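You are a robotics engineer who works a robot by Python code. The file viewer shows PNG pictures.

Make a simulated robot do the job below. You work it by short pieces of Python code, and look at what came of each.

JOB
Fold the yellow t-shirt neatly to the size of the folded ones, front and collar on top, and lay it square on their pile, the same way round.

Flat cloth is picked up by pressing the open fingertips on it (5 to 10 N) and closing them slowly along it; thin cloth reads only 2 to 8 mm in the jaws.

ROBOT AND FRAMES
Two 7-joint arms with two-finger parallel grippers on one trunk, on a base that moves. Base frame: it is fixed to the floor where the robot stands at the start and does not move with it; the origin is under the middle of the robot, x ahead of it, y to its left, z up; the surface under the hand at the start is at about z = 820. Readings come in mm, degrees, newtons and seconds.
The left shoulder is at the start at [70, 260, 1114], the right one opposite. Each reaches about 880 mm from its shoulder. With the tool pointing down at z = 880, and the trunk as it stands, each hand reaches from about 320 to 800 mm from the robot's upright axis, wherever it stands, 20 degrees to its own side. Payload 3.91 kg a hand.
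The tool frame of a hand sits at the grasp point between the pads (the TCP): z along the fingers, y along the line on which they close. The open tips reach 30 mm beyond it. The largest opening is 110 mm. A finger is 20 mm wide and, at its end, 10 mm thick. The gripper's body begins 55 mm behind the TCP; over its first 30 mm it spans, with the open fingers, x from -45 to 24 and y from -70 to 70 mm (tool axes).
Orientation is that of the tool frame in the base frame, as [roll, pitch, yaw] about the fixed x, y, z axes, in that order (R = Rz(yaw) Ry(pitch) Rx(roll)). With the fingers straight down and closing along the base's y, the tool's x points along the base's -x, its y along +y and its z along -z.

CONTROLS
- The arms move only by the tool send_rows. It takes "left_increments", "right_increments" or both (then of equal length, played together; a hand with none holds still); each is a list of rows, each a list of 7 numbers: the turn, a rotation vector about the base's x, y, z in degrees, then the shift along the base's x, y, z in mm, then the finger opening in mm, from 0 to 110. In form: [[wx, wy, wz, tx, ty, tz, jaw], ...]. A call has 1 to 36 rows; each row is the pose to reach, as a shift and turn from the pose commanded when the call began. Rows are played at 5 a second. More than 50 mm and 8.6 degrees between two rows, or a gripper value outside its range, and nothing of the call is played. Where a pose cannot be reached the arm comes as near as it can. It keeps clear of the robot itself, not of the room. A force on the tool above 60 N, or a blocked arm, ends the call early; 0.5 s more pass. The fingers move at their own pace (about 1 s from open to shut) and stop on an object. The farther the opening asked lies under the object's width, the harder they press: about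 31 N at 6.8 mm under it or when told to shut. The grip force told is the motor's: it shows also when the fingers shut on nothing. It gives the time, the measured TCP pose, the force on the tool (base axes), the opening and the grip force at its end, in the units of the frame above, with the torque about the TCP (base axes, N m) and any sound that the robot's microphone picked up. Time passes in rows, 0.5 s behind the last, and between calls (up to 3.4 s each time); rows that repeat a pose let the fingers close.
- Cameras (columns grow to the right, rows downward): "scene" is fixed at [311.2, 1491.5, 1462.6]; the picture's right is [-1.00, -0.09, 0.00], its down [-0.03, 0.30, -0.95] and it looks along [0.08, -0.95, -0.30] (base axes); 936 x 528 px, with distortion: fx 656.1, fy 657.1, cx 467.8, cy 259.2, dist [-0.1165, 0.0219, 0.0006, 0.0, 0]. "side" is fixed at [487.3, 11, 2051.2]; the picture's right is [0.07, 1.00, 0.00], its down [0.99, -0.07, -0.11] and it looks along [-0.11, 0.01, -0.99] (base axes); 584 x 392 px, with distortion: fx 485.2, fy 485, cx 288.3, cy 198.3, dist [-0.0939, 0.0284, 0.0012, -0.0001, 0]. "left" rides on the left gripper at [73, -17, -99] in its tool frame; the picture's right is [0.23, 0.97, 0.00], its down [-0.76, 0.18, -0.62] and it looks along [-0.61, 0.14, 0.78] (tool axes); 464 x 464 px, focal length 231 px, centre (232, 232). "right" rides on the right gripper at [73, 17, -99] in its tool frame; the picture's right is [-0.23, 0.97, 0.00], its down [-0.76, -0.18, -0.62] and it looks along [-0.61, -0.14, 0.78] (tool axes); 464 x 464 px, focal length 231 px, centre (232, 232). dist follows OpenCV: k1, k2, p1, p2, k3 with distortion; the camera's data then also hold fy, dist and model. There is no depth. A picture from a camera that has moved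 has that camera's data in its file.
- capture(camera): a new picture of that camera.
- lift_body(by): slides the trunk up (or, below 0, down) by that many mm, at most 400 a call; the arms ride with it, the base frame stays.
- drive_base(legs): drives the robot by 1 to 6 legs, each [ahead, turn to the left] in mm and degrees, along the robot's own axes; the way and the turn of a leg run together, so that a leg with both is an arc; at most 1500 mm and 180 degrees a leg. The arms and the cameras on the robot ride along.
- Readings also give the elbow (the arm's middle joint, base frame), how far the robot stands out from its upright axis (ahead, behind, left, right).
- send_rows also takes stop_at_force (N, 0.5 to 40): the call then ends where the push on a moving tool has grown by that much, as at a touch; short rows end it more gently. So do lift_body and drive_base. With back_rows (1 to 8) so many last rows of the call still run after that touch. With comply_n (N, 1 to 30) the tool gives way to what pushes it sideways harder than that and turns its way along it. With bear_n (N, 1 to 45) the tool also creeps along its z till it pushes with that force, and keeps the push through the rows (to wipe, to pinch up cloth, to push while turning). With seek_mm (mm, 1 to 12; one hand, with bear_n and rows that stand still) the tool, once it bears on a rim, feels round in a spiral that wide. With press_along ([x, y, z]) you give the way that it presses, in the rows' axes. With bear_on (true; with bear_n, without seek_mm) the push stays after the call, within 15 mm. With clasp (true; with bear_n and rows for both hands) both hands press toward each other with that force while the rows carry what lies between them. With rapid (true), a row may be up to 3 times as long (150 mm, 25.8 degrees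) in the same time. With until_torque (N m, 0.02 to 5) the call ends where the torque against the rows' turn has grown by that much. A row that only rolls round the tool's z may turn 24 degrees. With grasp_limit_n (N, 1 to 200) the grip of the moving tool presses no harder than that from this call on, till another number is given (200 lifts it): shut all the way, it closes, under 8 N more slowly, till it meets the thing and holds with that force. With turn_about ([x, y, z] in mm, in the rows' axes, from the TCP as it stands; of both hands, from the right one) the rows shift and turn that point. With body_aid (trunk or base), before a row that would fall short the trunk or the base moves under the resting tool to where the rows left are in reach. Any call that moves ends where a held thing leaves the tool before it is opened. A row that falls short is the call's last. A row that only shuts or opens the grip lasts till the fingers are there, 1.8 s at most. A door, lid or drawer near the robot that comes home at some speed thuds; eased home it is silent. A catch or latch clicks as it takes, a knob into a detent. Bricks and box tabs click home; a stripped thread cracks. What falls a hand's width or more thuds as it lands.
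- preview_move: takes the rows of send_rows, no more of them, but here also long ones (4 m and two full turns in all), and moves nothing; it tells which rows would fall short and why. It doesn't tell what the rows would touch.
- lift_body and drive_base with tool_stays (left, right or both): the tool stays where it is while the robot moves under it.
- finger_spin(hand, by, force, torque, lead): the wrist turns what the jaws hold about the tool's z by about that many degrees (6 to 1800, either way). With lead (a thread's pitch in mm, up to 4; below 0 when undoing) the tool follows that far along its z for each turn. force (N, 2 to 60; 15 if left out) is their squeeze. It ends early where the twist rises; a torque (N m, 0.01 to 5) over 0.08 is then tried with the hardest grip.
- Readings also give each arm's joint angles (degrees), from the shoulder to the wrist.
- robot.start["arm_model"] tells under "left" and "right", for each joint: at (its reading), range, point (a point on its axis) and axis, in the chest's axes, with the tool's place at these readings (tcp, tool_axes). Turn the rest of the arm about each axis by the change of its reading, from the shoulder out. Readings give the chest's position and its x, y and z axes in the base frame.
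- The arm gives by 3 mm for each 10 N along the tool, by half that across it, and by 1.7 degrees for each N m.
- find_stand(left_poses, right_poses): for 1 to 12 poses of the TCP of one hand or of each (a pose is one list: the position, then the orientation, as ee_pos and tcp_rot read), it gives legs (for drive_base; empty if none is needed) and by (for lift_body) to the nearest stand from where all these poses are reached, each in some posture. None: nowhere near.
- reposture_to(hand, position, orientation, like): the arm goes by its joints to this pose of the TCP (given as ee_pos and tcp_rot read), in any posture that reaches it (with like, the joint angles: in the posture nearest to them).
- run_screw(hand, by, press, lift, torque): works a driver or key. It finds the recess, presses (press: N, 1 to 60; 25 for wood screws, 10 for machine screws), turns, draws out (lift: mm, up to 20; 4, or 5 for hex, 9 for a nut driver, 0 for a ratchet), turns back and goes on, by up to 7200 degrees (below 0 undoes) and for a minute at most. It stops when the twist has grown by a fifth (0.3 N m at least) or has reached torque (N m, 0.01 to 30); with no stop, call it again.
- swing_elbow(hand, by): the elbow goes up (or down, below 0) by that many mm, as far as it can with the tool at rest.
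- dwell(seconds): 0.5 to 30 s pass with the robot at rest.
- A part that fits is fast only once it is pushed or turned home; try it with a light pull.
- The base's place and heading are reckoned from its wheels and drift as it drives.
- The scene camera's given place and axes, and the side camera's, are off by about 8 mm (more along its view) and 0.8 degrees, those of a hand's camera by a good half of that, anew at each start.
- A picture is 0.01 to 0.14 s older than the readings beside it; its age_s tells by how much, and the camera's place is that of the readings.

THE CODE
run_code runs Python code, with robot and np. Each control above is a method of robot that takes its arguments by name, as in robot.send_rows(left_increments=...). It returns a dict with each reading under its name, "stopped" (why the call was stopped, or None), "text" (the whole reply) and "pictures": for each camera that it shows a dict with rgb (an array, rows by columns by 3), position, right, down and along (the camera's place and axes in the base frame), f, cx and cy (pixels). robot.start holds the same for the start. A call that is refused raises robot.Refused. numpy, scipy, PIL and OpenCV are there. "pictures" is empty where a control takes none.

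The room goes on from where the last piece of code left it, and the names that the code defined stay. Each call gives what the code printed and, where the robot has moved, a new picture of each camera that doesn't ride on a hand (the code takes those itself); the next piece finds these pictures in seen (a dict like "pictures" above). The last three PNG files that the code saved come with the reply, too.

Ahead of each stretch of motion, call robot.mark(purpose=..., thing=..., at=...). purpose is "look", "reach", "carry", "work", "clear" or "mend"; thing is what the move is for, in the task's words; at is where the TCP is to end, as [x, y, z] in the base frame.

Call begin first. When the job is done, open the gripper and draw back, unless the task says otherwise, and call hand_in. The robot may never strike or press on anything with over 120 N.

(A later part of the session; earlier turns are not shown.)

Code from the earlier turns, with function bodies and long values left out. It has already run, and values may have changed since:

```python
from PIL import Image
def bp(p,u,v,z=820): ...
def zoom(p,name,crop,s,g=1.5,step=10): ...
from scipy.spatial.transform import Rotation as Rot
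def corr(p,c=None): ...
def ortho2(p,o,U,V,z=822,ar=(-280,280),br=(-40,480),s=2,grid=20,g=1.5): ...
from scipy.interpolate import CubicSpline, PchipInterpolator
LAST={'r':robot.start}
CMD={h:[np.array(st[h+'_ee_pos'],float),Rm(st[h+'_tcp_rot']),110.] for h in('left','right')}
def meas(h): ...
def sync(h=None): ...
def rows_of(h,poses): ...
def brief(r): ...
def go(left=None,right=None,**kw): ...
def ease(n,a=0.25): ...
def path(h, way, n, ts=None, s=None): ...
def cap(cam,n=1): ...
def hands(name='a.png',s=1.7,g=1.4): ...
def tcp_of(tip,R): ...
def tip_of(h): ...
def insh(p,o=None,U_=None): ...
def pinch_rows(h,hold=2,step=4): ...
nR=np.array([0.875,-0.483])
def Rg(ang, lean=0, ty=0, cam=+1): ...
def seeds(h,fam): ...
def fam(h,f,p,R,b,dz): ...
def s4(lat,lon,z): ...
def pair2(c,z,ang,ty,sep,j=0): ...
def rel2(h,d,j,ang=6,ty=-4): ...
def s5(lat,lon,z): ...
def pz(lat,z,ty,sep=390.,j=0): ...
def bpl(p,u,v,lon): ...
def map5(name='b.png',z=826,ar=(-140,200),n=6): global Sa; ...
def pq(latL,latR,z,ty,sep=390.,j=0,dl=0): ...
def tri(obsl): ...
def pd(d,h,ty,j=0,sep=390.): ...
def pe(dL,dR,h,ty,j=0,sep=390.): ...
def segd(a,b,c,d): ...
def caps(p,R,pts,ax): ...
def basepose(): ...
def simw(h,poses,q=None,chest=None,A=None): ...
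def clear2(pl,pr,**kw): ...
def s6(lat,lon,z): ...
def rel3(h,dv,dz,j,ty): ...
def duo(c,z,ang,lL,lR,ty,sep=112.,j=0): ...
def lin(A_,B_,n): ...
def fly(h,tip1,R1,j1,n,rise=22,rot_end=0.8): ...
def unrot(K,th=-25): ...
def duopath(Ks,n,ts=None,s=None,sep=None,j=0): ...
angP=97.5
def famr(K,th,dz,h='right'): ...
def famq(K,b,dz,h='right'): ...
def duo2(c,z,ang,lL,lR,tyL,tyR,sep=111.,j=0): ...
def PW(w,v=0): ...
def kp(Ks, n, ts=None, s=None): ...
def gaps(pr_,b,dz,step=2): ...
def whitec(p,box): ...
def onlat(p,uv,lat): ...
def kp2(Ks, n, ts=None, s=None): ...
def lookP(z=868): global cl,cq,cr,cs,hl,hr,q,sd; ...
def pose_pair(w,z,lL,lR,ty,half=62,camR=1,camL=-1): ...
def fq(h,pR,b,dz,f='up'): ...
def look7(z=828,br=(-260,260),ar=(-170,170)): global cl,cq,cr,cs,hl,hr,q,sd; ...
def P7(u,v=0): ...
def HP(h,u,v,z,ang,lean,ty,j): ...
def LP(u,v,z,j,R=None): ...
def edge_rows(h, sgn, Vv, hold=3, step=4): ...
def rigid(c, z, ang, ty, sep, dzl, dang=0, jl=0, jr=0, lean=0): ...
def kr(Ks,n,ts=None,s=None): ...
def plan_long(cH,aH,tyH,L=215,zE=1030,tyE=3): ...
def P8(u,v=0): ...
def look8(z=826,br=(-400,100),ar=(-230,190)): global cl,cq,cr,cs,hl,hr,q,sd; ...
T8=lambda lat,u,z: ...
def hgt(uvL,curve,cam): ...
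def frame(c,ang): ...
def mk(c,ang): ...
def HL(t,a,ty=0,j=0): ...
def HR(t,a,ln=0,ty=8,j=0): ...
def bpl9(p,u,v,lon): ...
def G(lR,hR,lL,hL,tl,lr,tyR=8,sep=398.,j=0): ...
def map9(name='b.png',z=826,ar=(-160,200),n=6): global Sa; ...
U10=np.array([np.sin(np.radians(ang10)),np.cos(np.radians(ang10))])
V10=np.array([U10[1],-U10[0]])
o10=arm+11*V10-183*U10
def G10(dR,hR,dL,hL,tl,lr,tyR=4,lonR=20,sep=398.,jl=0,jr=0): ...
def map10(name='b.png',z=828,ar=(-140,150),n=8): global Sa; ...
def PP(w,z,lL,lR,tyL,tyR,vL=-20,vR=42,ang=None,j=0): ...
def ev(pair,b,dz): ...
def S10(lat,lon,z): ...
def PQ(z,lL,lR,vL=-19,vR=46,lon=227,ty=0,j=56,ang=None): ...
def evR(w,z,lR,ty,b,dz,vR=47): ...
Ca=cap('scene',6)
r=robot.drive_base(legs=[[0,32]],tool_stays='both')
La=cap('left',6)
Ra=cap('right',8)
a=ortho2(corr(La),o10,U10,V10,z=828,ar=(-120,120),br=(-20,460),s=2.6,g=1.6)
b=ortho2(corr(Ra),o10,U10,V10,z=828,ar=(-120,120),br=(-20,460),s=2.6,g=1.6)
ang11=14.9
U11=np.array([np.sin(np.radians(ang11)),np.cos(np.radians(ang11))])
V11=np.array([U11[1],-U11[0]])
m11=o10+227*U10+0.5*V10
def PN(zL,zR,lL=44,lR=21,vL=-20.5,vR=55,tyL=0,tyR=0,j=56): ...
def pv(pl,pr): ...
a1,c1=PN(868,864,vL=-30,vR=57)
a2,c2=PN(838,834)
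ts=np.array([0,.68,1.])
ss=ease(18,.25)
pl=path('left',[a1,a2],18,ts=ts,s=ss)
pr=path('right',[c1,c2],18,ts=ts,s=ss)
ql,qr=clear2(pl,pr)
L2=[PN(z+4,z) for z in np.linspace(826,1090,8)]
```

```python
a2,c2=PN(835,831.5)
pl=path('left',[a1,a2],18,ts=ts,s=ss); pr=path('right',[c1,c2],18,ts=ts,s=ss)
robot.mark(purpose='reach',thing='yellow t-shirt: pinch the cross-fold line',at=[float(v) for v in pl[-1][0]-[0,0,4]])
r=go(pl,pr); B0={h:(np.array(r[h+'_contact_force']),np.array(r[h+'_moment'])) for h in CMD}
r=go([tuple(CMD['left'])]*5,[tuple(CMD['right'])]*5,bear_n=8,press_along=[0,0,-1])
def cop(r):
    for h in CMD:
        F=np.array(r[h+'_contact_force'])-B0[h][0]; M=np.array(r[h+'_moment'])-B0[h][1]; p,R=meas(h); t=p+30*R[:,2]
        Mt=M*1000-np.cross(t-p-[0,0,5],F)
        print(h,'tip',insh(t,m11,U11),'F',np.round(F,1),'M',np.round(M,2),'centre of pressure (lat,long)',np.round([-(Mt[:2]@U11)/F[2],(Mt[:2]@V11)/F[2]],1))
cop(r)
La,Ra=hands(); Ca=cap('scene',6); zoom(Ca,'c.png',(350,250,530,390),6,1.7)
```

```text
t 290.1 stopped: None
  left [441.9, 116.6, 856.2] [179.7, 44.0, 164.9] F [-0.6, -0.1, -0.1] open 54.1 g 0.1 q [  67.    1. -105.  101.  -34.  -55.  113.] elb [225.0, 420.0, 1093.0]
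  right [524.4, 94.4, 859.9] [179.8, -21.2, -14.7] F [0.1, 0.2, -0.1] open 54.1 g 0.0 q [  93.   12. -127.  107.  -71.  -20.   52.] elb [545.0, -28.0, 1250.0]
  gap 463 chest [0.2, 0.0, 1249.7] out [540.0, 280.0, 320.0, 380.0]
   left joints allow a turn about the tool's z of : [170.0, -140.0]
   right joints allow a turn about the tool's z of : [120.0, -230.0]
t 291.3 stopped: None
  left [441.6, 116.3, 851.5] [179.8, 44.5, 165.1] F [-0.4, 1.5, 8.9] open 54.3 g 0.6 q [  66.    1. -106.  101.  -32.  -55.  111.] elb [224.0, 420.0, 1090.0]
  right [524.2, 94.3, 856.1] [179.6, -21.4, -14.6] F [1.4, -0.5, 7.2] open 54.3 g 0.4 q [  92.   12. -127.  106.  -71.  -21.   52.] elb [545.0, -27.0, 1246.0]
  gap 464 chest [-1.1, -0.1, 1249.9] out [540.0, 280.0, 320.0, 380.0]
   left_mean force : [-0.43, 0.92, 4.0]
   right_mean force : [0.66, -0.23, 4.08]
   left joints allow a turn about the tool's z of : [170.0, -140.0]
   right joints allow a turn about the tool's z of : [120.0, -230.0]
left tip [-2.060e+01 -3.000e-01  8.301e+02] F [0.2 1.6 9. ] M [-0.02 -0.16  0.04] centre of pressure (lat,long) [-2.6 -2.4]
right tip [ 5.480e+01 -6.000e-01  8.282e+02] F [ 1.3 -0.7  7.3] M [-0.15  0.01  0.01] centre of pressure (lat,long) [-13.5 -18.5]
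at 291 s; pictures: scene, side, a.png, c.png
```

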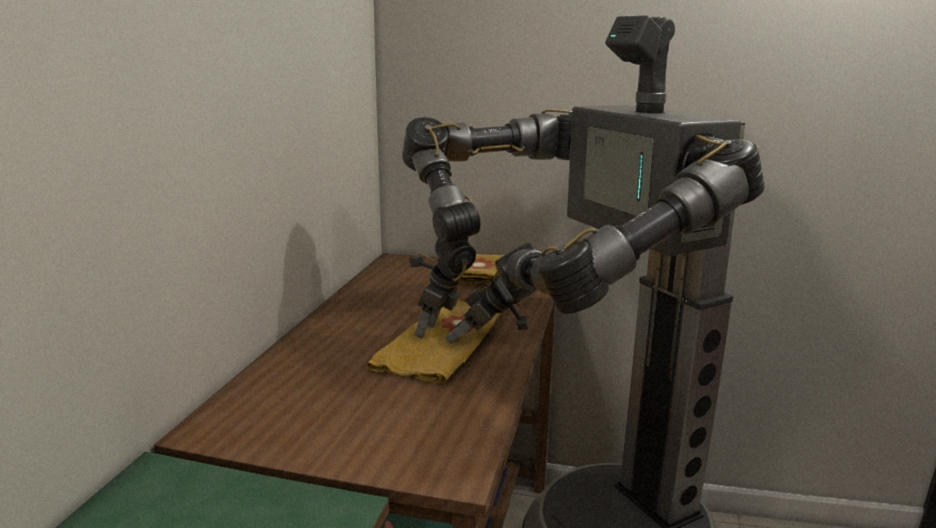

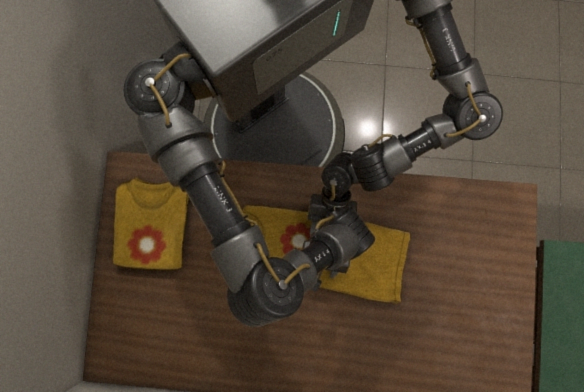

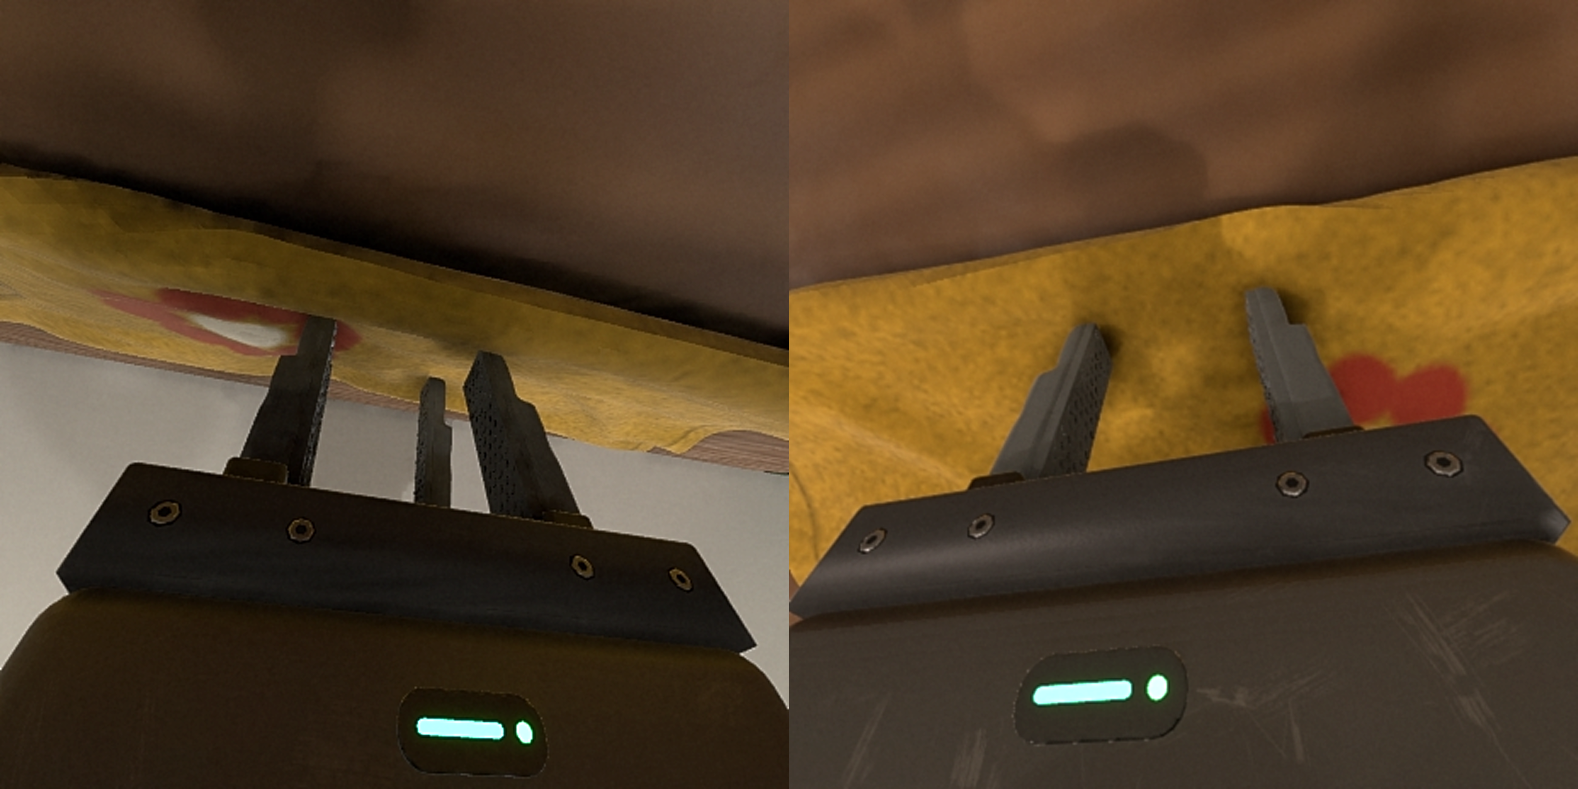

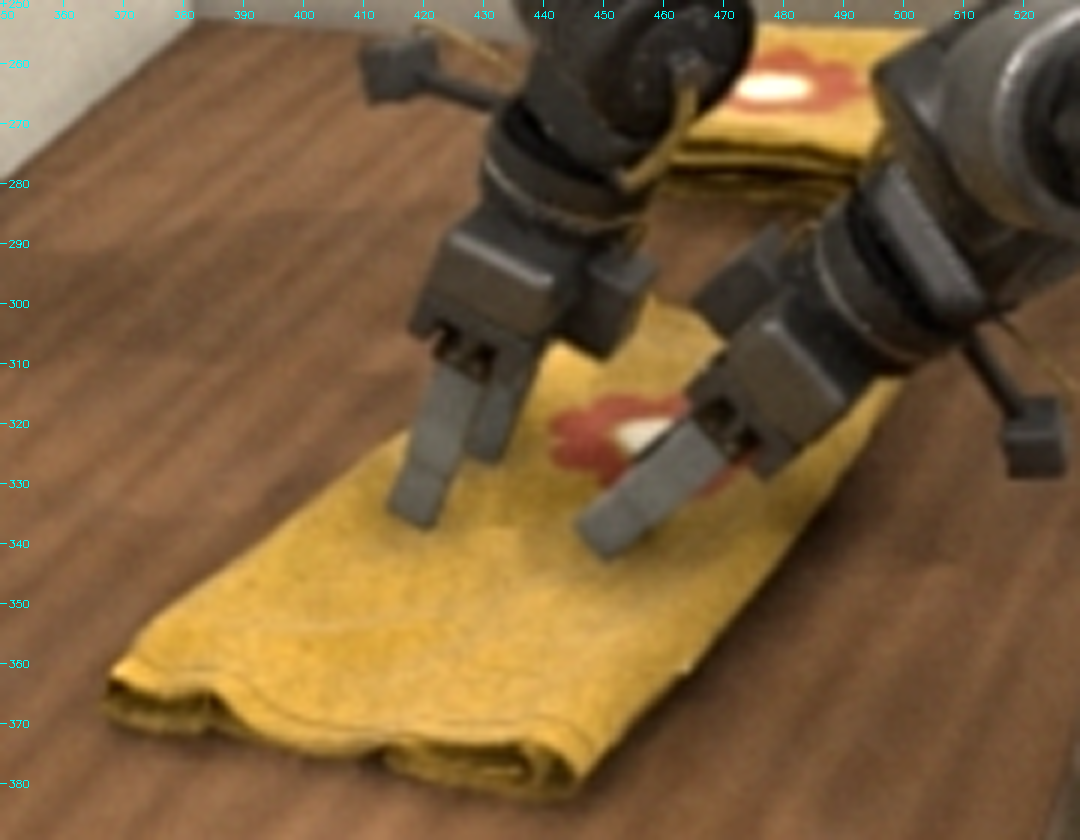

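```python
tr=tip_of('right'); RRn=Rot.from_rotvec(np.radians(-0.45)*np.r_[V11,0]).as_matrix()@CMD['right'][1]
print('finger dir along U',np.degrees(np.arcsin(CMD['right'][1][:2,2]@U11)),np.degrees(np.arcsin(RRn[:2,2]@U11)))
rl=pinch_rows('left',2); rr=[(tcp_of(tr,RRn),RRn,j) for _,_,j in pinch_rows('right',2)]
robot.mark(purpose='work',thing='yellow t-shirt: pinch the cross-fold line',at=[float(v) for v in rl[-1][0]])
r=go(rl,rr,bear_n=8,press_along=[0,0,-1])
cop(r)
La,Ra=hands(); Ca=cap('scene',6); zoom(Ca,'c.png',(350,250,530,390),6,1.7); map10()
```

```text
finger dir along U -0.2905326451396825 -0.7095011717033669
t 301.5 stopped: None
  left [441.1, 115.2, 851.7] [-180.0, 44.3, 165.0] F [-1.1, -0.4, 8.1] open 6.2 g 13.6 q [  66.    1. -106.  101.  -32.  -55.  111.] elb [223.0, 420.0, 1088.0]
  right [523.9, 95.1, 856.0] [179.5, -21.2, -14.6] F [-0.2, 0.7, 8.0] open 6.0 g 11.8 q [  92.   12. -127.  106.  -71.  -20.   52.] elb [545.0, -27.0, 1245.0]
  gap 464 chest [-1.5, -0.3, 1249.8] out [540.0, 280.0, 320.0, 380.0]
   left_mean force : [-0.85, -0.14, 8.05]
   right_mean force : [-0.15, -0.08, 8.01]
   left joints allow a turn about the tool's z of : [170.0, -140.0]
   right joints allow a turn about the tool's z of : [120.0, -230.0]
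left tip [-20.9  -1.7 830.2] F [-0.5 -0.3  8.2] M [-0.07 -0.21  0.  ] centre of pressure (lat,long) [ 7.3 -0.3]
right tip [ 54.2   0.  828. ] F [-0.3  0.5  8.1] M [-0.01  0.03 -0.01] centre of pressure (lat,long) [-12.4  -3.6]
at 302 s; pictures: scene, side, a.png, c.png, b.png
```

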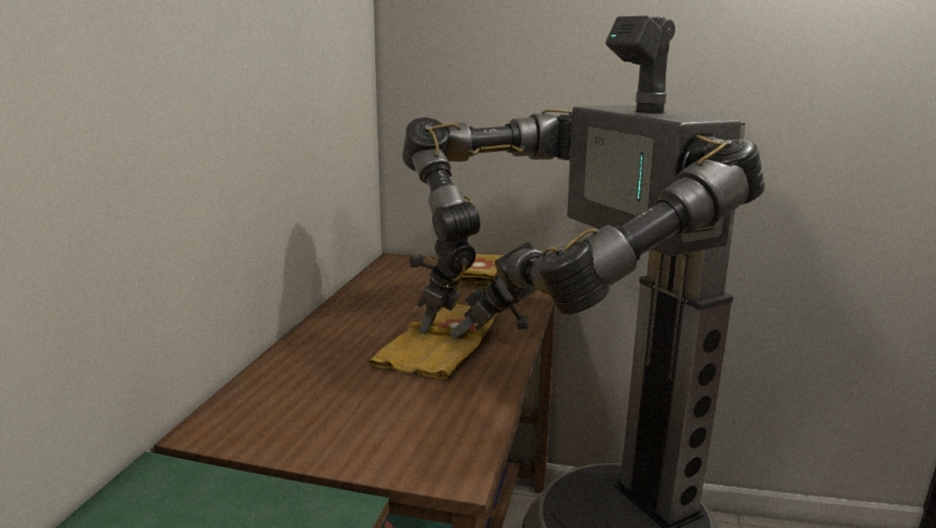

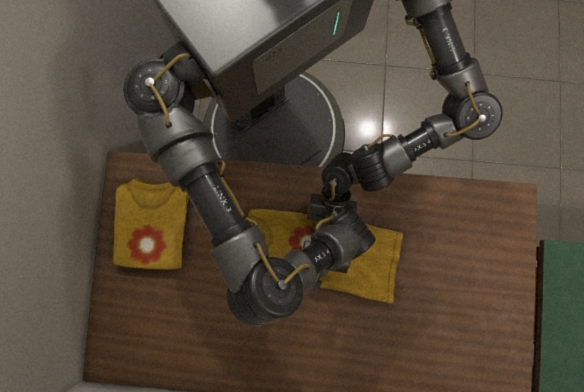

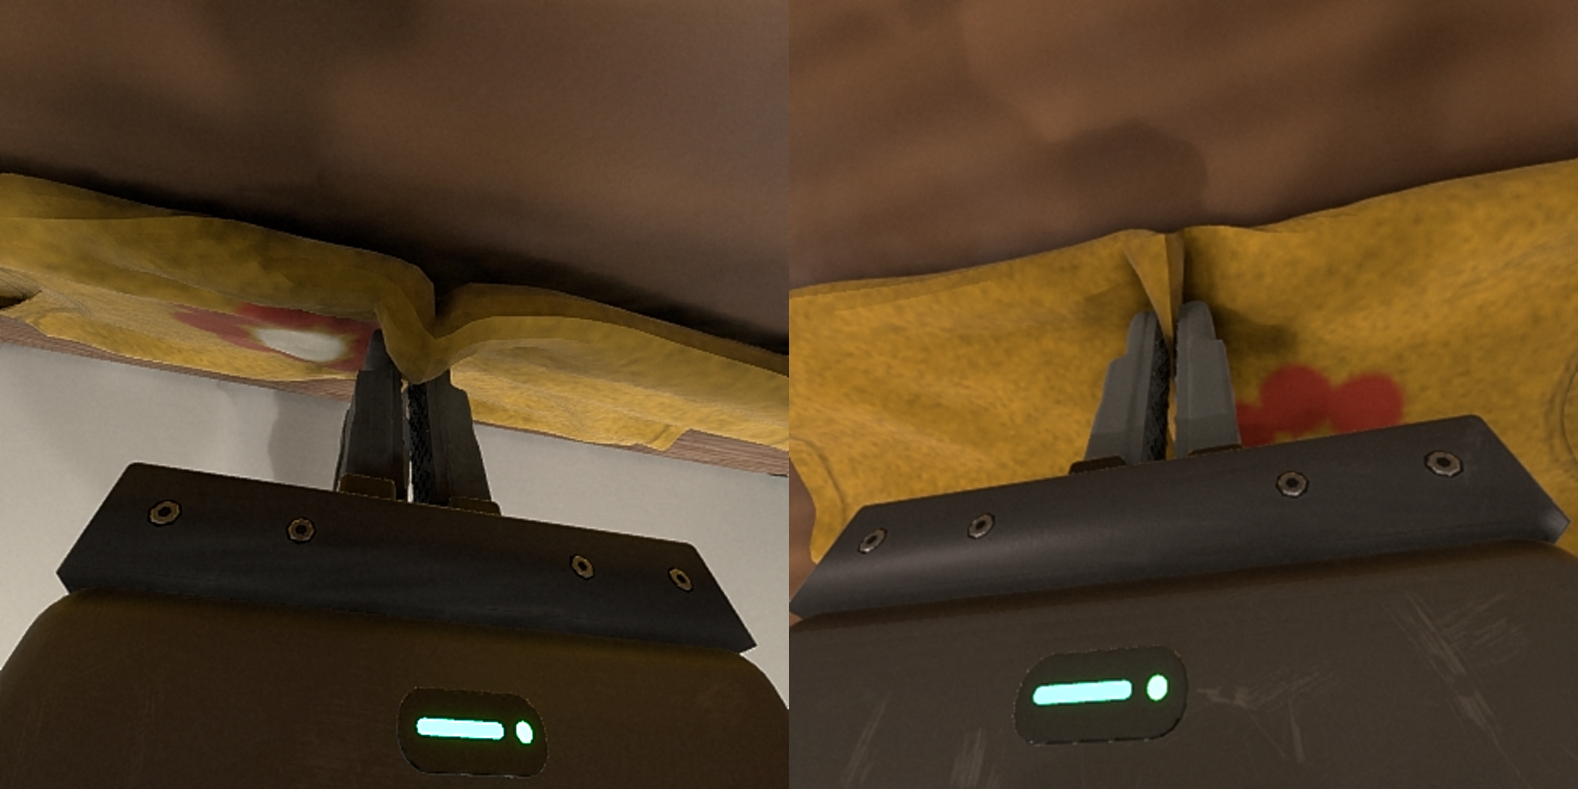

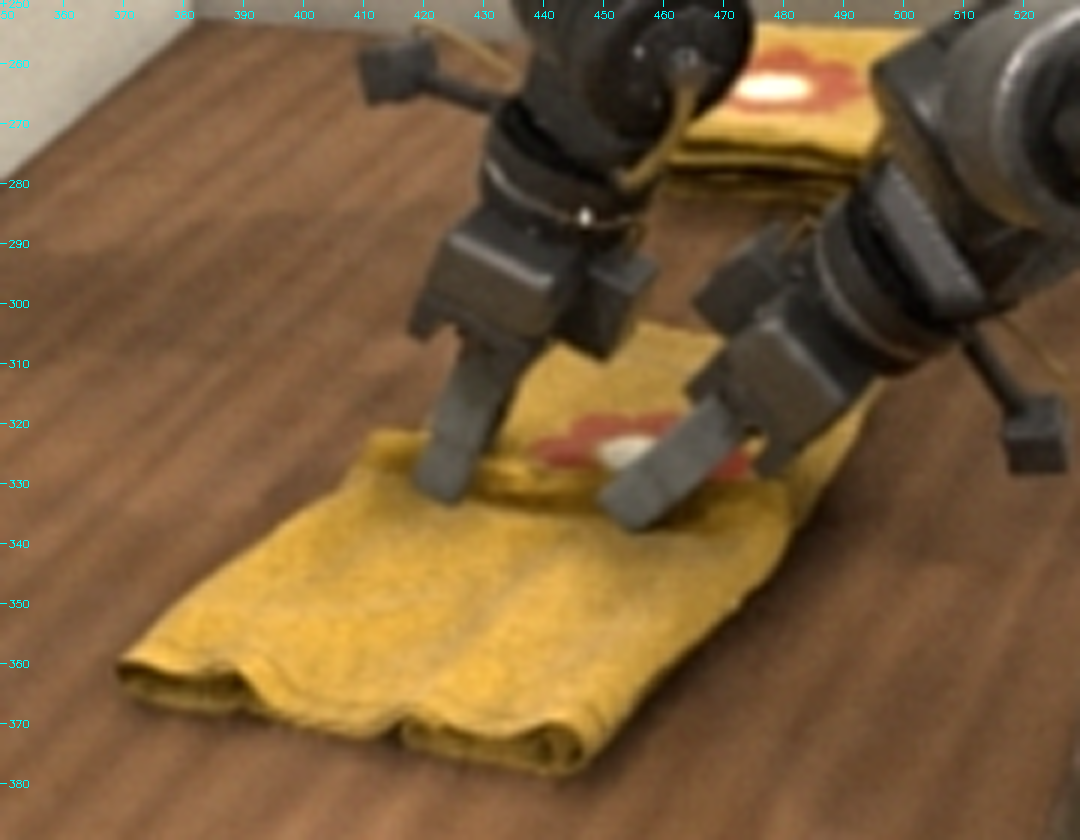

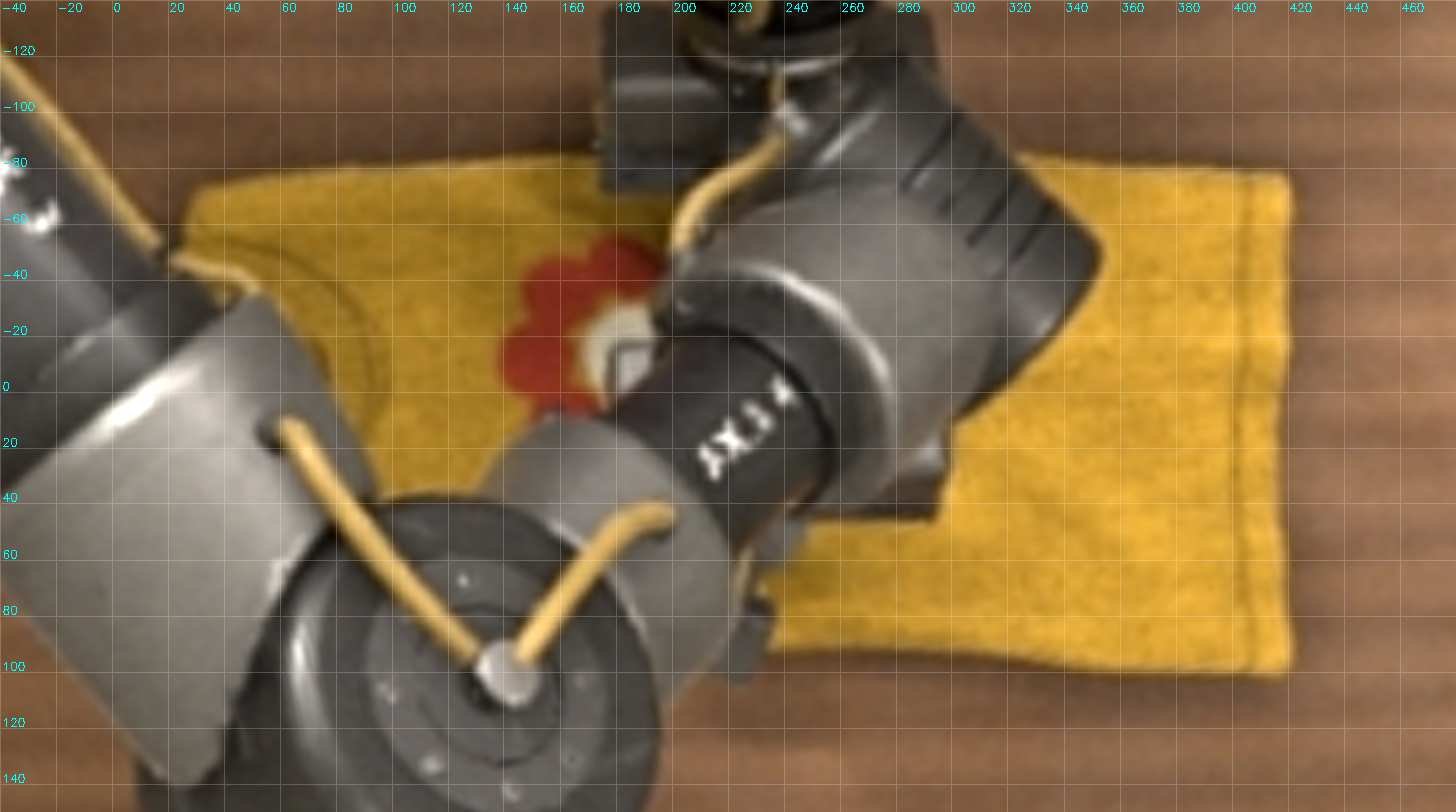

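```python
sync()
vL0,vR0=-20.9,54.2
def D(c,z,ang,lL,lR,tyL,tyR,j=0):
    # c: the strip's centre line; z: height of the right tip (left tip 2 mm higher, as pinched)
    v=np.array([np.cos(np.radians(ang)),-np.sin(np.radians(ang))]); RL_=Rg(ang,lL,tyL,-1); RR_=Rg(ang,lR,tyR,1)
    return (tcp_of(np.r_[c+vL0*v,z+2],RL_),RL_,j),(tcp_of(np.r_[c+vR0*v,z],RR_),RR_,j)
def kd(Ks,n,ts=None,s=None):
    X=np.array([[*K[0],*K[1:]] for K in Ks],float)
    if ts is None:
        d=np.r_[0,np.cumsum(np.linalg.norm(np.diff(X[:,:3],axis=0),axis=1)+1.5*np.abs(np.diff(X[:,3]))+1e-3)]; ts=d/d[-1]
    f=PchipInterpolator(ts,X); s=ease(n) if s is None else s
    o=[D(x[:2],*x[2:]) for x in f(np.clip(s,0,1))]
    return [a for a,b in o],[b for a,b in o]
for hd in(-26,-30,-34):
  b=(0,0,hd); print(hd)
  for w,z,lR,tys in((-25,1078,24,(-36,-41,-46,-51)),(-30,1045,24,(-38,-43,-48,-53)),(42,1031,23,(-28,-33,-38,-43)),(92,1002,22,(-21,-26,-31,-36)),(168,946,20,(-11,-16,-21,-26)),(204,884,19,(-3,-8,-13,-18))):
    print('  ',w,z,[(ty,ev(D(PW(w,0),z,angP,lR+23,lR,ty,ty),b,136)) for ty in tys])
```

```text
-26
   -25 1078 [(-36, (35, 9, 70)), (-41, (35, 8, 90)), (-46, (36, 5, 115)), (-51, (37, 3, 142))]
   -30 1045 [(-38, (35, 9, 67)), (-43, (36, 7, 86)), (-48, (36, 5, 110)), (-53, (37, 3, 136))]
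   42 1031 [(-28, (34, 8, 75)), (-33, (34, 7, 97)), (-38, (35, 4, 123)), (-43, (35, 1, 153))]
   92 1002 [(-21, (33, 8, 75)), (-26, (33, 7, 98)), (-31, (34, 4, 125)), (-36, (35, 0, None))]
   168 946 [(-11, (34, 9, 76)), (-16, (33, 7, 103)), (-21, (34, 4, 136)), (-26, (34, 0, None))]
   204 884 [(-3, (37, 12, 64)), (-8, (37, 10, 92)), (-13, (36, 7, 129)), (-18, (36, 0, None))]
-30
   -25 1078 [(-36, (35, 9, 85)), (-41, (35, 7, 108)), (-46, (36, 5, 135)), (-51, (37, 1, 165))]
   -30 1045 [(-38, (35, 9, 82)), (-43, (36, 7, 103)), (-48, (36, 4, 130)), (-53, (36, 1, 159))]
   42 1031 [(-28, (34, 8, 90)), (-33, (35, 6, 116)), (-38, (34, 3, 143)), (-43, (35, 0, None))]
   92 1002 [(-21, (33, 8, 90)), (-26, (33, 6, 116)), (-31, (34, 3, 146)), (-36, (34, 0, None))]
   168 946 [(-11, (33, 9, 93)), (-16, (34, 6, 125)), (-21, (33, 1, 164)), (-26, (34, 0, None))]
   204 884 [(-3, (36, 12, 83)), (-8, (36, 9, 118)), (-13, (36, 4, 164)), (-18, (36, 0, None))]
-34
   -25 1078 [(-36, (34, 9, 102)), (-41, (35, 7, 129)), (-46, (36, 2, 157)), (-51, (37, 0, None))]
   -30 1045 [(-38, (34, 9, 98)), (-43, (35, 6, 124)), (-48, (36, 2, 152)), (-53, (37, 0, None))]
   42 1031 [(-28, (33, 8, 107)), (-33, (34, 5, 134)), (-38, (34, 0, None)), (-43, (35, 0, None))]
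   92 1002 [(-21, (33, 8, 107)), (-26, (33, 5, 136)), (-31, (34, 0, None)), (-36, (34, 0, None))]
   168 946 [(-11, (33, 9, 115)), (-16, (33, 1, 151)), (-21, (34, 0, None)), (-26, (34, 0, None))]
   204 884 [(-3, (36, 12, 107)), (-8, (35, 2, 153)), (-13, (35, 0, None)), (-18, (35, 0, None))]
at 302 s; pictures: none, as the robot has not moved
```

```python
hd0=LAST['r']['robot x, y, heading'][2]; hd1=-26.; Rt2=Rot.from_euler('z',hd0-hd1,degrees=True).as_matrix()[:2,:2]
cpre=Rt2@PW(-15,-15); apre=angP-(hd0-hd1); print(cpre,apre)
cm=m11+U11*(-0.8)
K0=(cm,828,ang11,44.3,21.2,0,-0.5); K1=(cm,930,ang11,44.3,21.2,-2,-2); K2=(cm+[-6,-2],1035,ang11+2,44.5,21.5,-14,-14); K3=(cm*0.5+cpre*0.5,1080,28,45.5,22.5,-32,-32); K4=(cpre,1086,apre,46.5,23.5,-47,-47)
pl,pr=kd([K0,K1,K2,K3,K4],34,ts=np.array([0,.25,.56,.8,1.]),s=ease(34,.15))
ql,qr=clear2(pl,pr); ok=pv(pl,pr)
A1=Rot.from_euler('z',hd1,degrees=True).as_matrix()
a,c=D(PW(-15,-15),1086,angP,46.5,23.5,-47,-47); print(ev((a,c),(0,0,hd1),136)); clear2([a],[c],ql=ql,qr=qr,chest=np.array([0,0,1249.]),A=A1)
print([np.round(x[0]).tolist() for x in simw('left',pl)[::4]])
```

```text
[380.9331275   72.18601147] 39.2
arm-arm (3, 33, 'j6', 'j5') wall (209, 33, 'upper') ik 0 0 
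 qL [ 69.  17. -64. 120. -55.   1. 136.] qR [ 124.  -12. -139.  100.  -84.   62.   41.]
every row is in reach
(36, 5, 141)
arm-arm (3, 0, 'j6', 'j5') wall (55, 0, 'elbow') ik 0 0 
 qL [ 69.  17. -64. 120. -55.   1. 136.] qR [ 124.  -12. -138.  100.  -84.   62.   42.]
[[66.0, 1.0, -105.0, 101.0, -33.0, -55.0, 111.0], [68.0, 1.0, -98.0, 105.0, -47.0, -55.0, 121.0], [73.0, -1.0, -91.0, 109.0, -61.0, -52.0, 134.0], [78.0, -1.0, -86.0, 112.0, -68.0, -46.0, 143.0], [81.0, 2.0, -81.0, 115.0, -69.0, -39.0, 146.0], [81.0, 6.0, -75.0, 117.0, -66.0, -31.0, 145.0], [77.0, 11.0, -69.0, 120.0, -61.0, -19.0, 141.0], [73.0, 15.0, -66.0, 120.0, -57.0, -8.0, 137.0], [69.0, 17.0, -65.0, 120.0, -55.0, 1.0, 136.0]]
at 302 s; pictures: scene, side
```

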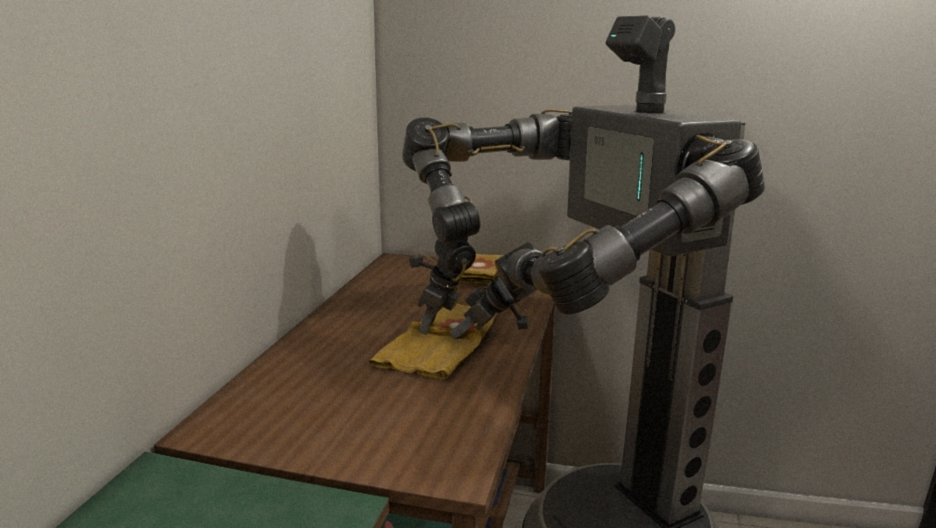

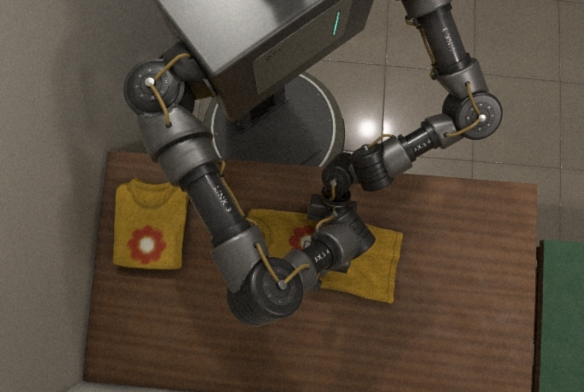

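```python
import io,contextlib
def cl2(a,c,ql,qr,A):
    f=io.StringIO()
    with contextlib.redirect_stdout(f): q1,q2=clear2([a],[c],ql=ql,qr=qr,chest=np.array([0,0,1249.]),A=A)
    return f.getvalue().split('\n')[0],q1,q2
qL,qR=ql.copy(),qr.copy()
for w,v,z,lR,ty in((-15,-15,1086,23.5,-47),(-30,0,1045,24,-50),(42,0,1031,23,-38),(92,0,1002,22,-31),(168,0,946,20,-20),(204,0,884,19,-13)):
    print(w,z)
    for dl,dt in((23,0),(23,-8),(23,-14),(23,8),(26,0),(26,-8)):
        a,c=D(PW(w,v),z,angP,lR+dl,lR,ty+dt,ty); t,q1,q2=cl2(a,c,qL,qR,A1); print('    ',dl,dt,t[8:])
        if (dl,dt)==(23,0): nL,nR=q1,q2
    qL,qR=nL,nR
```

```text
-15 1086
     23 0 (3, 0, 'j6', 'j5') wall (55, 0, 'elbow') ik 0 0 
     23 -8 (14, 0, 'j6', 'j5') wall (55, 0, 'elbow') ik 0 0 
     23 -14 (21, 0, 'body', 'body') wall (55, 0, 'elbow') ik 0 0 
     23 8 (-2, 0, 'j6', 'j5') wall (55, 0, 'elbow') ik 0 0 
     26 0 (14, 0, 'j6', 'j5') wall (55, 0, 'elbow') ik 0 0 
     26 -8 (23, 0, 'j6', 'j5') wall (55, 0, 'elbow') ik 0 0 
-30 1045
     23 0 (8, 0, 'j6', 'j5') wall (38, 0, 'elbow') ik 0 0 
     23 -8 (19, 0, 'j6', 'j5') wall (38, 0, 'elbow') ik 0 0 
     23 -14 (21, 0, 'body', 'body') wall (38, 0, 'elbow') ik 0 0 
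     23 8 (3, 0, 'j6', 'j5') wall (38, 0, 'elbow') ik 0 0 
     26 0 (18, 0, 'j6', 'j5') wall (38, 0, 'elbow') ik 0 0 
     26 -8 (26, 0, 'body', 'body') wall (38, 0, 'elbow') ik 0 0 
42 1031
     23 0 (9, 0, 'j6', 'j5') wall (45, 0, 'elbow') ik 0 0 
     23 -8 (20, 0, 'j6', 'j5') wall (45, 0, 'elbow') ik 0 0 
     23 -14 (21, 0, 'body', 'body') wall (45, 0, 'elbow') ik 0 0 
     23 8 (3, 0, 'j6', 'j5') wall (45, 0, 'elbow') ik 0 0 
     26 0 (19, 0, 'j6', 'j5') wall (45, 0, 'elbow') ik 0 0 
     26 -8 (26, 0, 'body', 'body') wall (45, 0, 'elbow') ik 0 0 
92 1002
     23 0 (11, 0, 'j6', 'j5') wall (51, 0, 'elbow') ik 0 0 
     23 -8 (21, 0, 'body', 'body') wall (51, 0, 'elbow') ik 0 0 
     23 -14 (21, 0, 'body', 'body') wall (51, 0, 'elbow') ik 0 0 
     23 8 (5, 0, 'j6', 'j5') wall (51, 0, 'elbow') ik 0 0 
     26 0 (22, 0, 'j6', 'j5') wall (51, 0, 'elbow') ik 0 0 
     26 -8 (26, 0, 'body', 'body') wall (51, 0, 'elbow') ik 0 0 
168 946
     23 0 (18, 0, 'j6', 'j5') wall (53, 0, 'cam') ik 0 0 
     23 -8 (22, 0, 'body', 'body') wall (53, 0, 'cam') ik 0 0 
     23 -14 (22, 0, 'body', 'body') wall (53, 0, 'cam') ik 0 0 
     23 8 (11, 0, 'j6', 'j5') wall (53, 0, 'cam') ik 0 0 
     26 0 (27, 0, 'body', 'body') wall (53, 0, 'cam') ik 0 0 
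     26 -8 (27, 0, 'body', 'body') wall (53, 0, 'cam') ik 0 0 
204 884
     23 0 (22, 0, 'body', 'body') wall (50, 0, 'cam') ik 0 0 
     23 -8 (22, 0, 'body', 'body') wall (50, 0, 'cam') ik 0 0 
     23 -14 (22, 0, 'body', 'body') wall (50, 0, 'cam') ik 0 0 
     23 8 (21, 0, 'j6', 'j5') wall (50, 0, 'cam') ik 0 0 
     26 0 (28, 0, 'body', 'body') wall (50, 0, 'cam') ik 0 0 
     26 -8 (27, 0, 'body', 'body') wall (50, 0, 'cam') ik 0 0
at 302 s; pictures: none, as the robot has not moved
```

```python
K2=(cm+[-6,-2],1035,ang11+2,45,21.5,-16,-14); K3=(cm*0.5+cpre*0.5,1080,28,47,22.5,-37,-32); K4=(cpre,1086,apre,48.5,23,-55,-47)
pl,pr=kd([K0,K1,K2,K3,K4],34,ts=np.array([0,.25,.56,.8,1.]),s=ease(34,.15))
ql,qr=clear2(pl,pr)
if pv(pl,pr):
    robot.mark(purpose='work',thing='yellow t-shirt: lift by the cross-fold line so the halves hang back to back',at=[float(v) for v in pr[-1][0]])
    r=go(pl,pr)
    La,Ra=hands(); Ca=cap('scene',8); zoom(Ca,'c.png',(400,170,560,360),5.5,1.7); Sa=cap('side',6); zoom(Sa,'b.png',(230,130,400,290),6,1.9)
```

```text
arm-arm (21, 31, 'j6', 'j5') wall (209, 33, 'upper') ik 0 0 
 qL [ 65.  18. -64. 119. -51.   4. 137.] qR [ 124.  -12. -139.  100.  -84.   62.   41.]
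every row is in reach
t 308.7 stopped: None
  left [359.1, 113.4, 1095.5] [-115.0, 25.1, -176.6] F [-1.2, -0.3, -0.3] open 4.7 g 31.0 q [ 64.  18. -63. 119. -52.   4. 137.] elb [157.0, 515.0, 1102.0]
  right [427.4, 60.5, 1101.0] [130.9, -15.5, -22.2] F [0.0, 0.4, -0.2] open 4.7 g 30.8 q [ 127.  -14. -143.  102.  -74.   64.   46.] elb [399.0, 73.0, 1445.0]
  gap 543 chest [0.5, 0.1, 1248.8] out [550.0, 280.0, 420.0, 330.0]
   left joints allow a turn about the tool's z of : [190.0, -30.0]
   right joints allow a turn about the tool's z of : [130.0, -220.0]
at 309 s; pictures: scene, side, a.png, c.png, b.png
```

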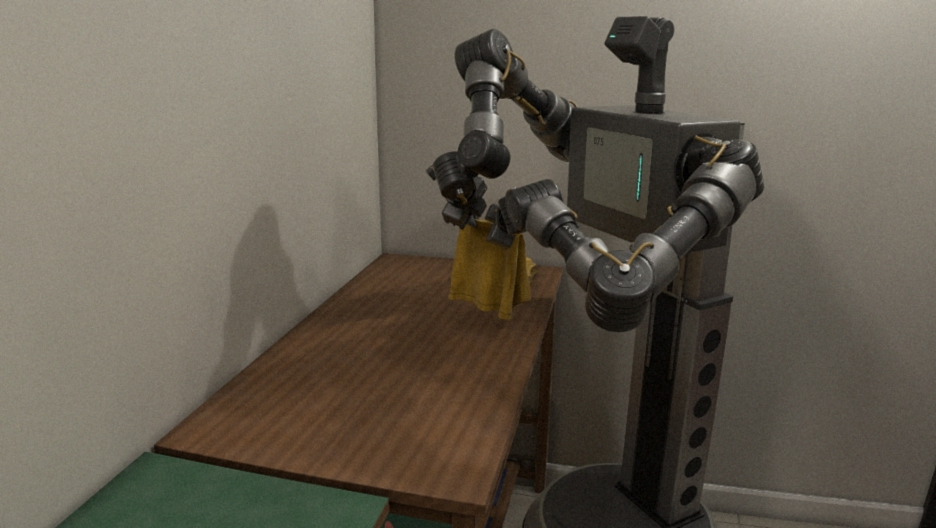

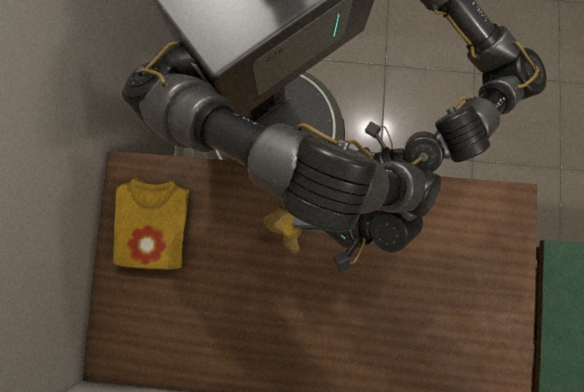

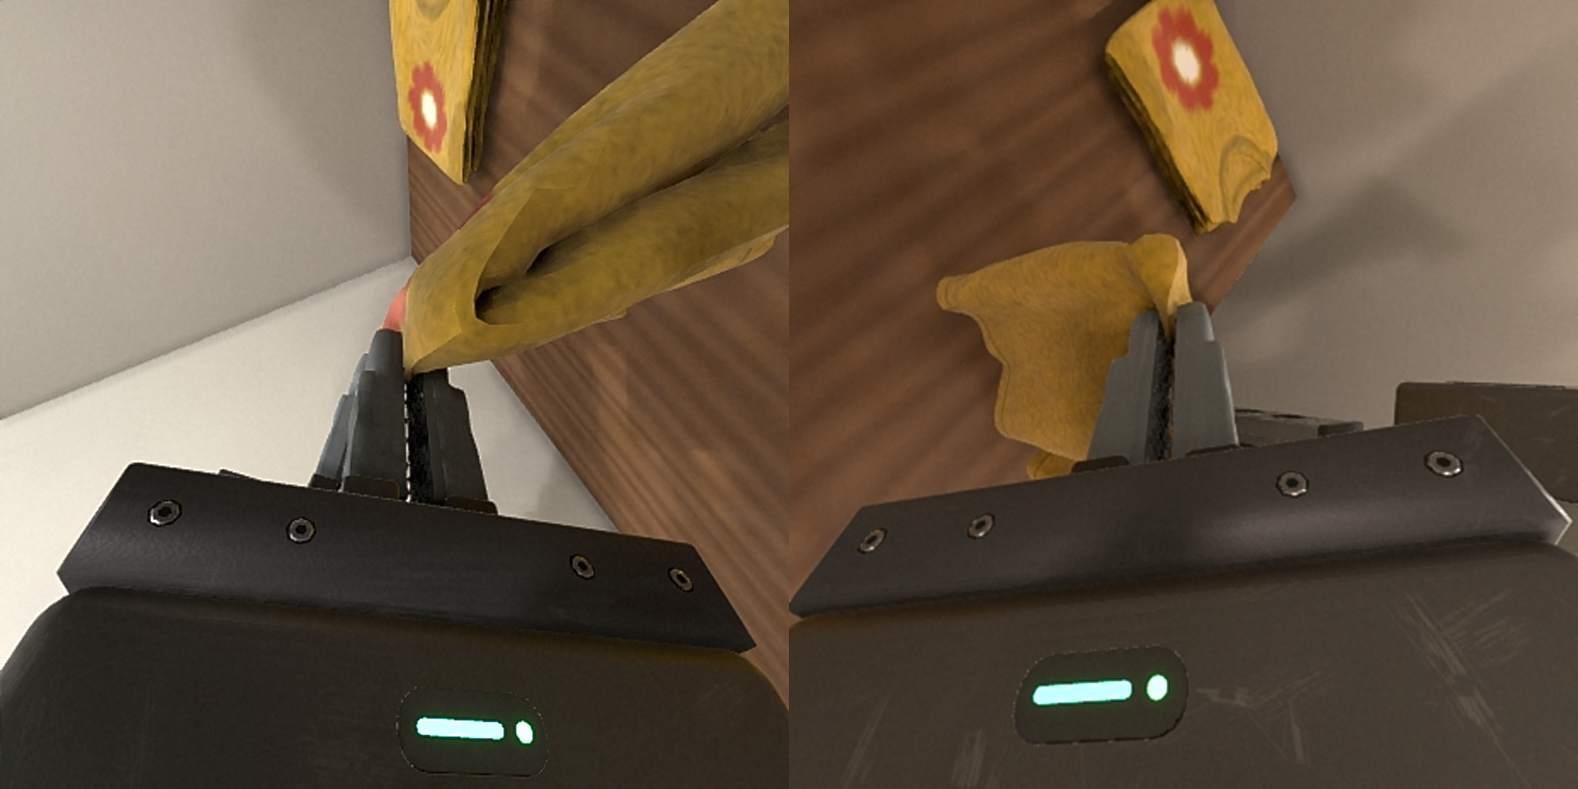

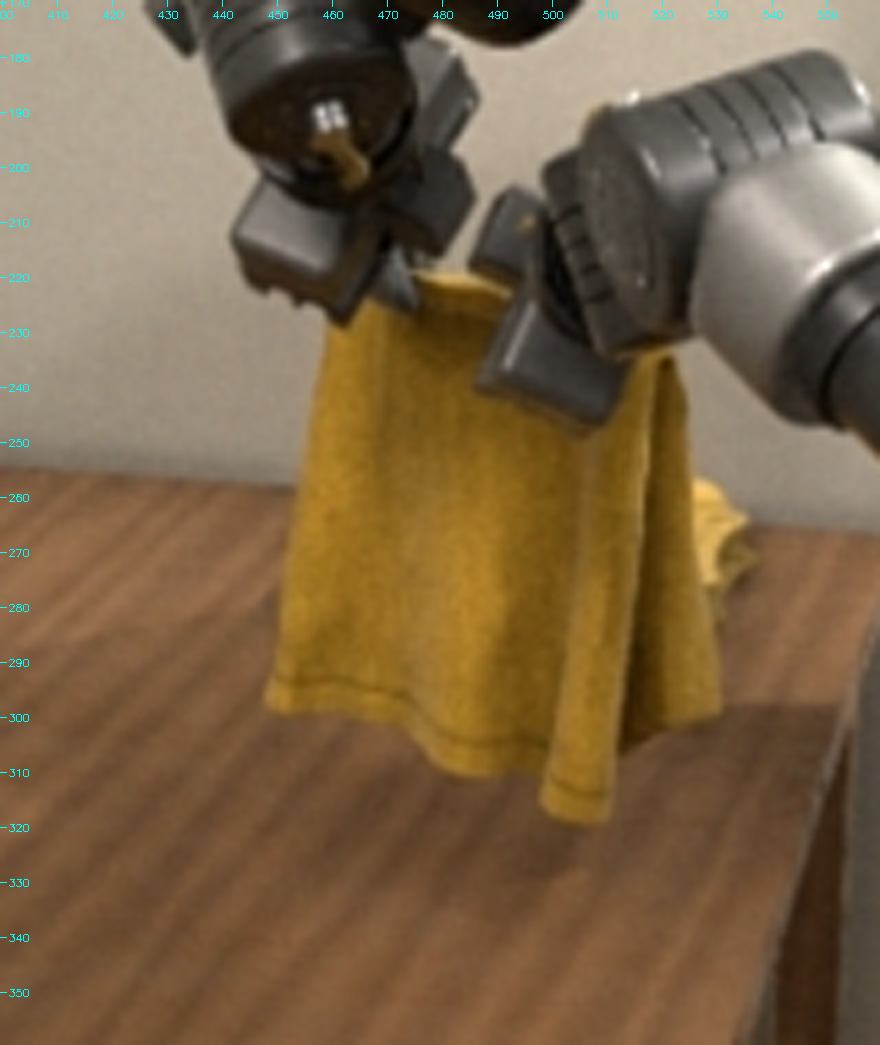

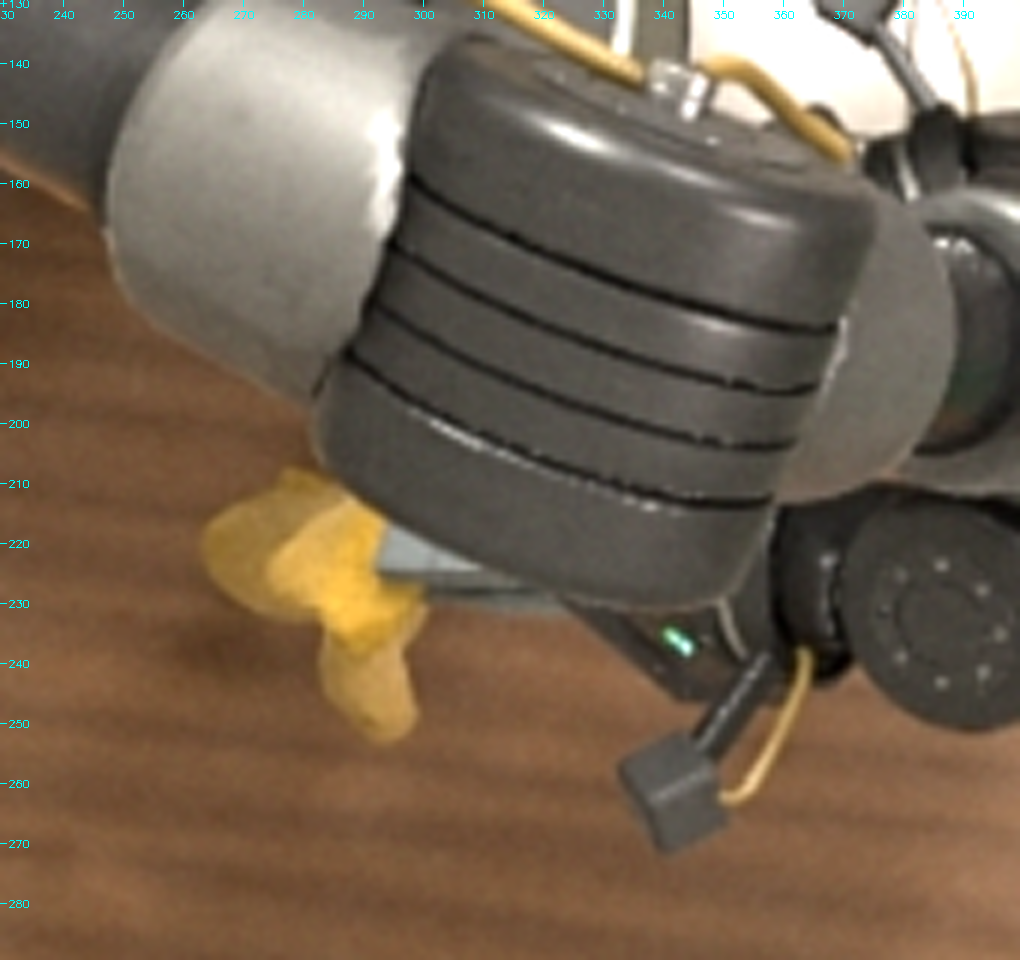

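```python
La=cap('left',6); Ra=cap('right',6); cl,cr,cq,cs=corr(La),corr(Ra),corr(Ca),corr(Sa)
Up=np.array([np.sin(np.radians(apre)),np.cos(np.radians(apre))])
f=lambda P_:insh(P_,cpre,Up)
x,e=tri([(cq,(449,298)),(cs,(293,251)),(cr,(89,172))]); print('hem far corner',f(x),e)
for z in(870,885,900,950): print(z,'collar far bulge',f(bp(cs,264,221,z)),f(bp(cs,270,230,z)),'hem far',f(bp(cs,293,252,z)))
for z in(865,880,895): print(z,'near shoulder',f(bp(cq,531,299,z)),'hem near',f(bp(cq,510,319,z)),f(bp(cq,498,316,z)),'hem mid',f(bp(cq,485,310,z)),f(bp(cq,472,301,z)),'collar',f(bp(cq,513,306,z)))
for uv in((125,253),(143,276),(125,215),(110,190)):
    print(uv,[f(bp(cr,*uv,z)) for z in(880,895)])
zoom(Ra,'a.png',(70,120,260,300),5.5,1.9); zoom(La,'b.png',(200,0,464,240),4.2,1.9)
```

```text
hem far corner [100.6  31.8 885.9] [2.3, 2.1, 2.6]
870 collar far bulge [ 82.2 -69.6 870. ] [ 91.7 -44.9 870. ] hem far [103.2  31.4 870. ]
885 collar far bulge [ 82.7 -68.4 885. ] [ 92.  -44.1 885. ] hem far [103.4  31.2 885. ]
900 collar far bulge [ 83.2 -67.3 900. ] [ 92.4 -43.3 900. ] hem far [103.6  31.1 900. ]
950 collar far bulge [ 84.7 -63.4 950. ] [ 93.6 -40.4 950. ] hem far [104.3  30.7 950. ]
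865 near shoulder [  -8.4 -142.2  865. ] hem near [-52.9 -10.8 865. ] [-21.5  -4.6 865. ] hem mid [ 24.7 -10.  865. ] [ 86.5 -29.9 865. ] collar [ -6.4 -75.9 865. ]
880 near shoulder [ -32.1 -112.2  880. ] hem near [-75.5  15.9 880. ] [-44.9  22.  880. ] hem mid [2.00e-01 1.67e+01 8.80e+02] [ 60.5  -2.7 880. ] collar [-30.1 -47.5 880. ]
895 near shoulder [-55.8 -82.1 895. ] hem near [-98.   42.7 895. ] [-68.2  48.6 895. ] hem mid [-24.3  43.4 895. ] [ 34.4  24.6 895. ] collar [-53.8 -19.1 895. ]
(125, 253) [array([ -7.4,  23.9, 880. ]), array([ -3.6,  27.1, 895. ])]
(143, 276) [array([-47.,  12., 880.]), array([-41.4,  15.9, 895. ])]
(125, 215) [array([ 39.8,   8.6, 880. ]), array([ 41.3,  12.6, 895. ])]
(110, 190) [array([ 74. ,  15.8, 880. ]), array([ 73.9,  19.5, 895. ])]
at 309 s; pictures: a.png, b.png
```

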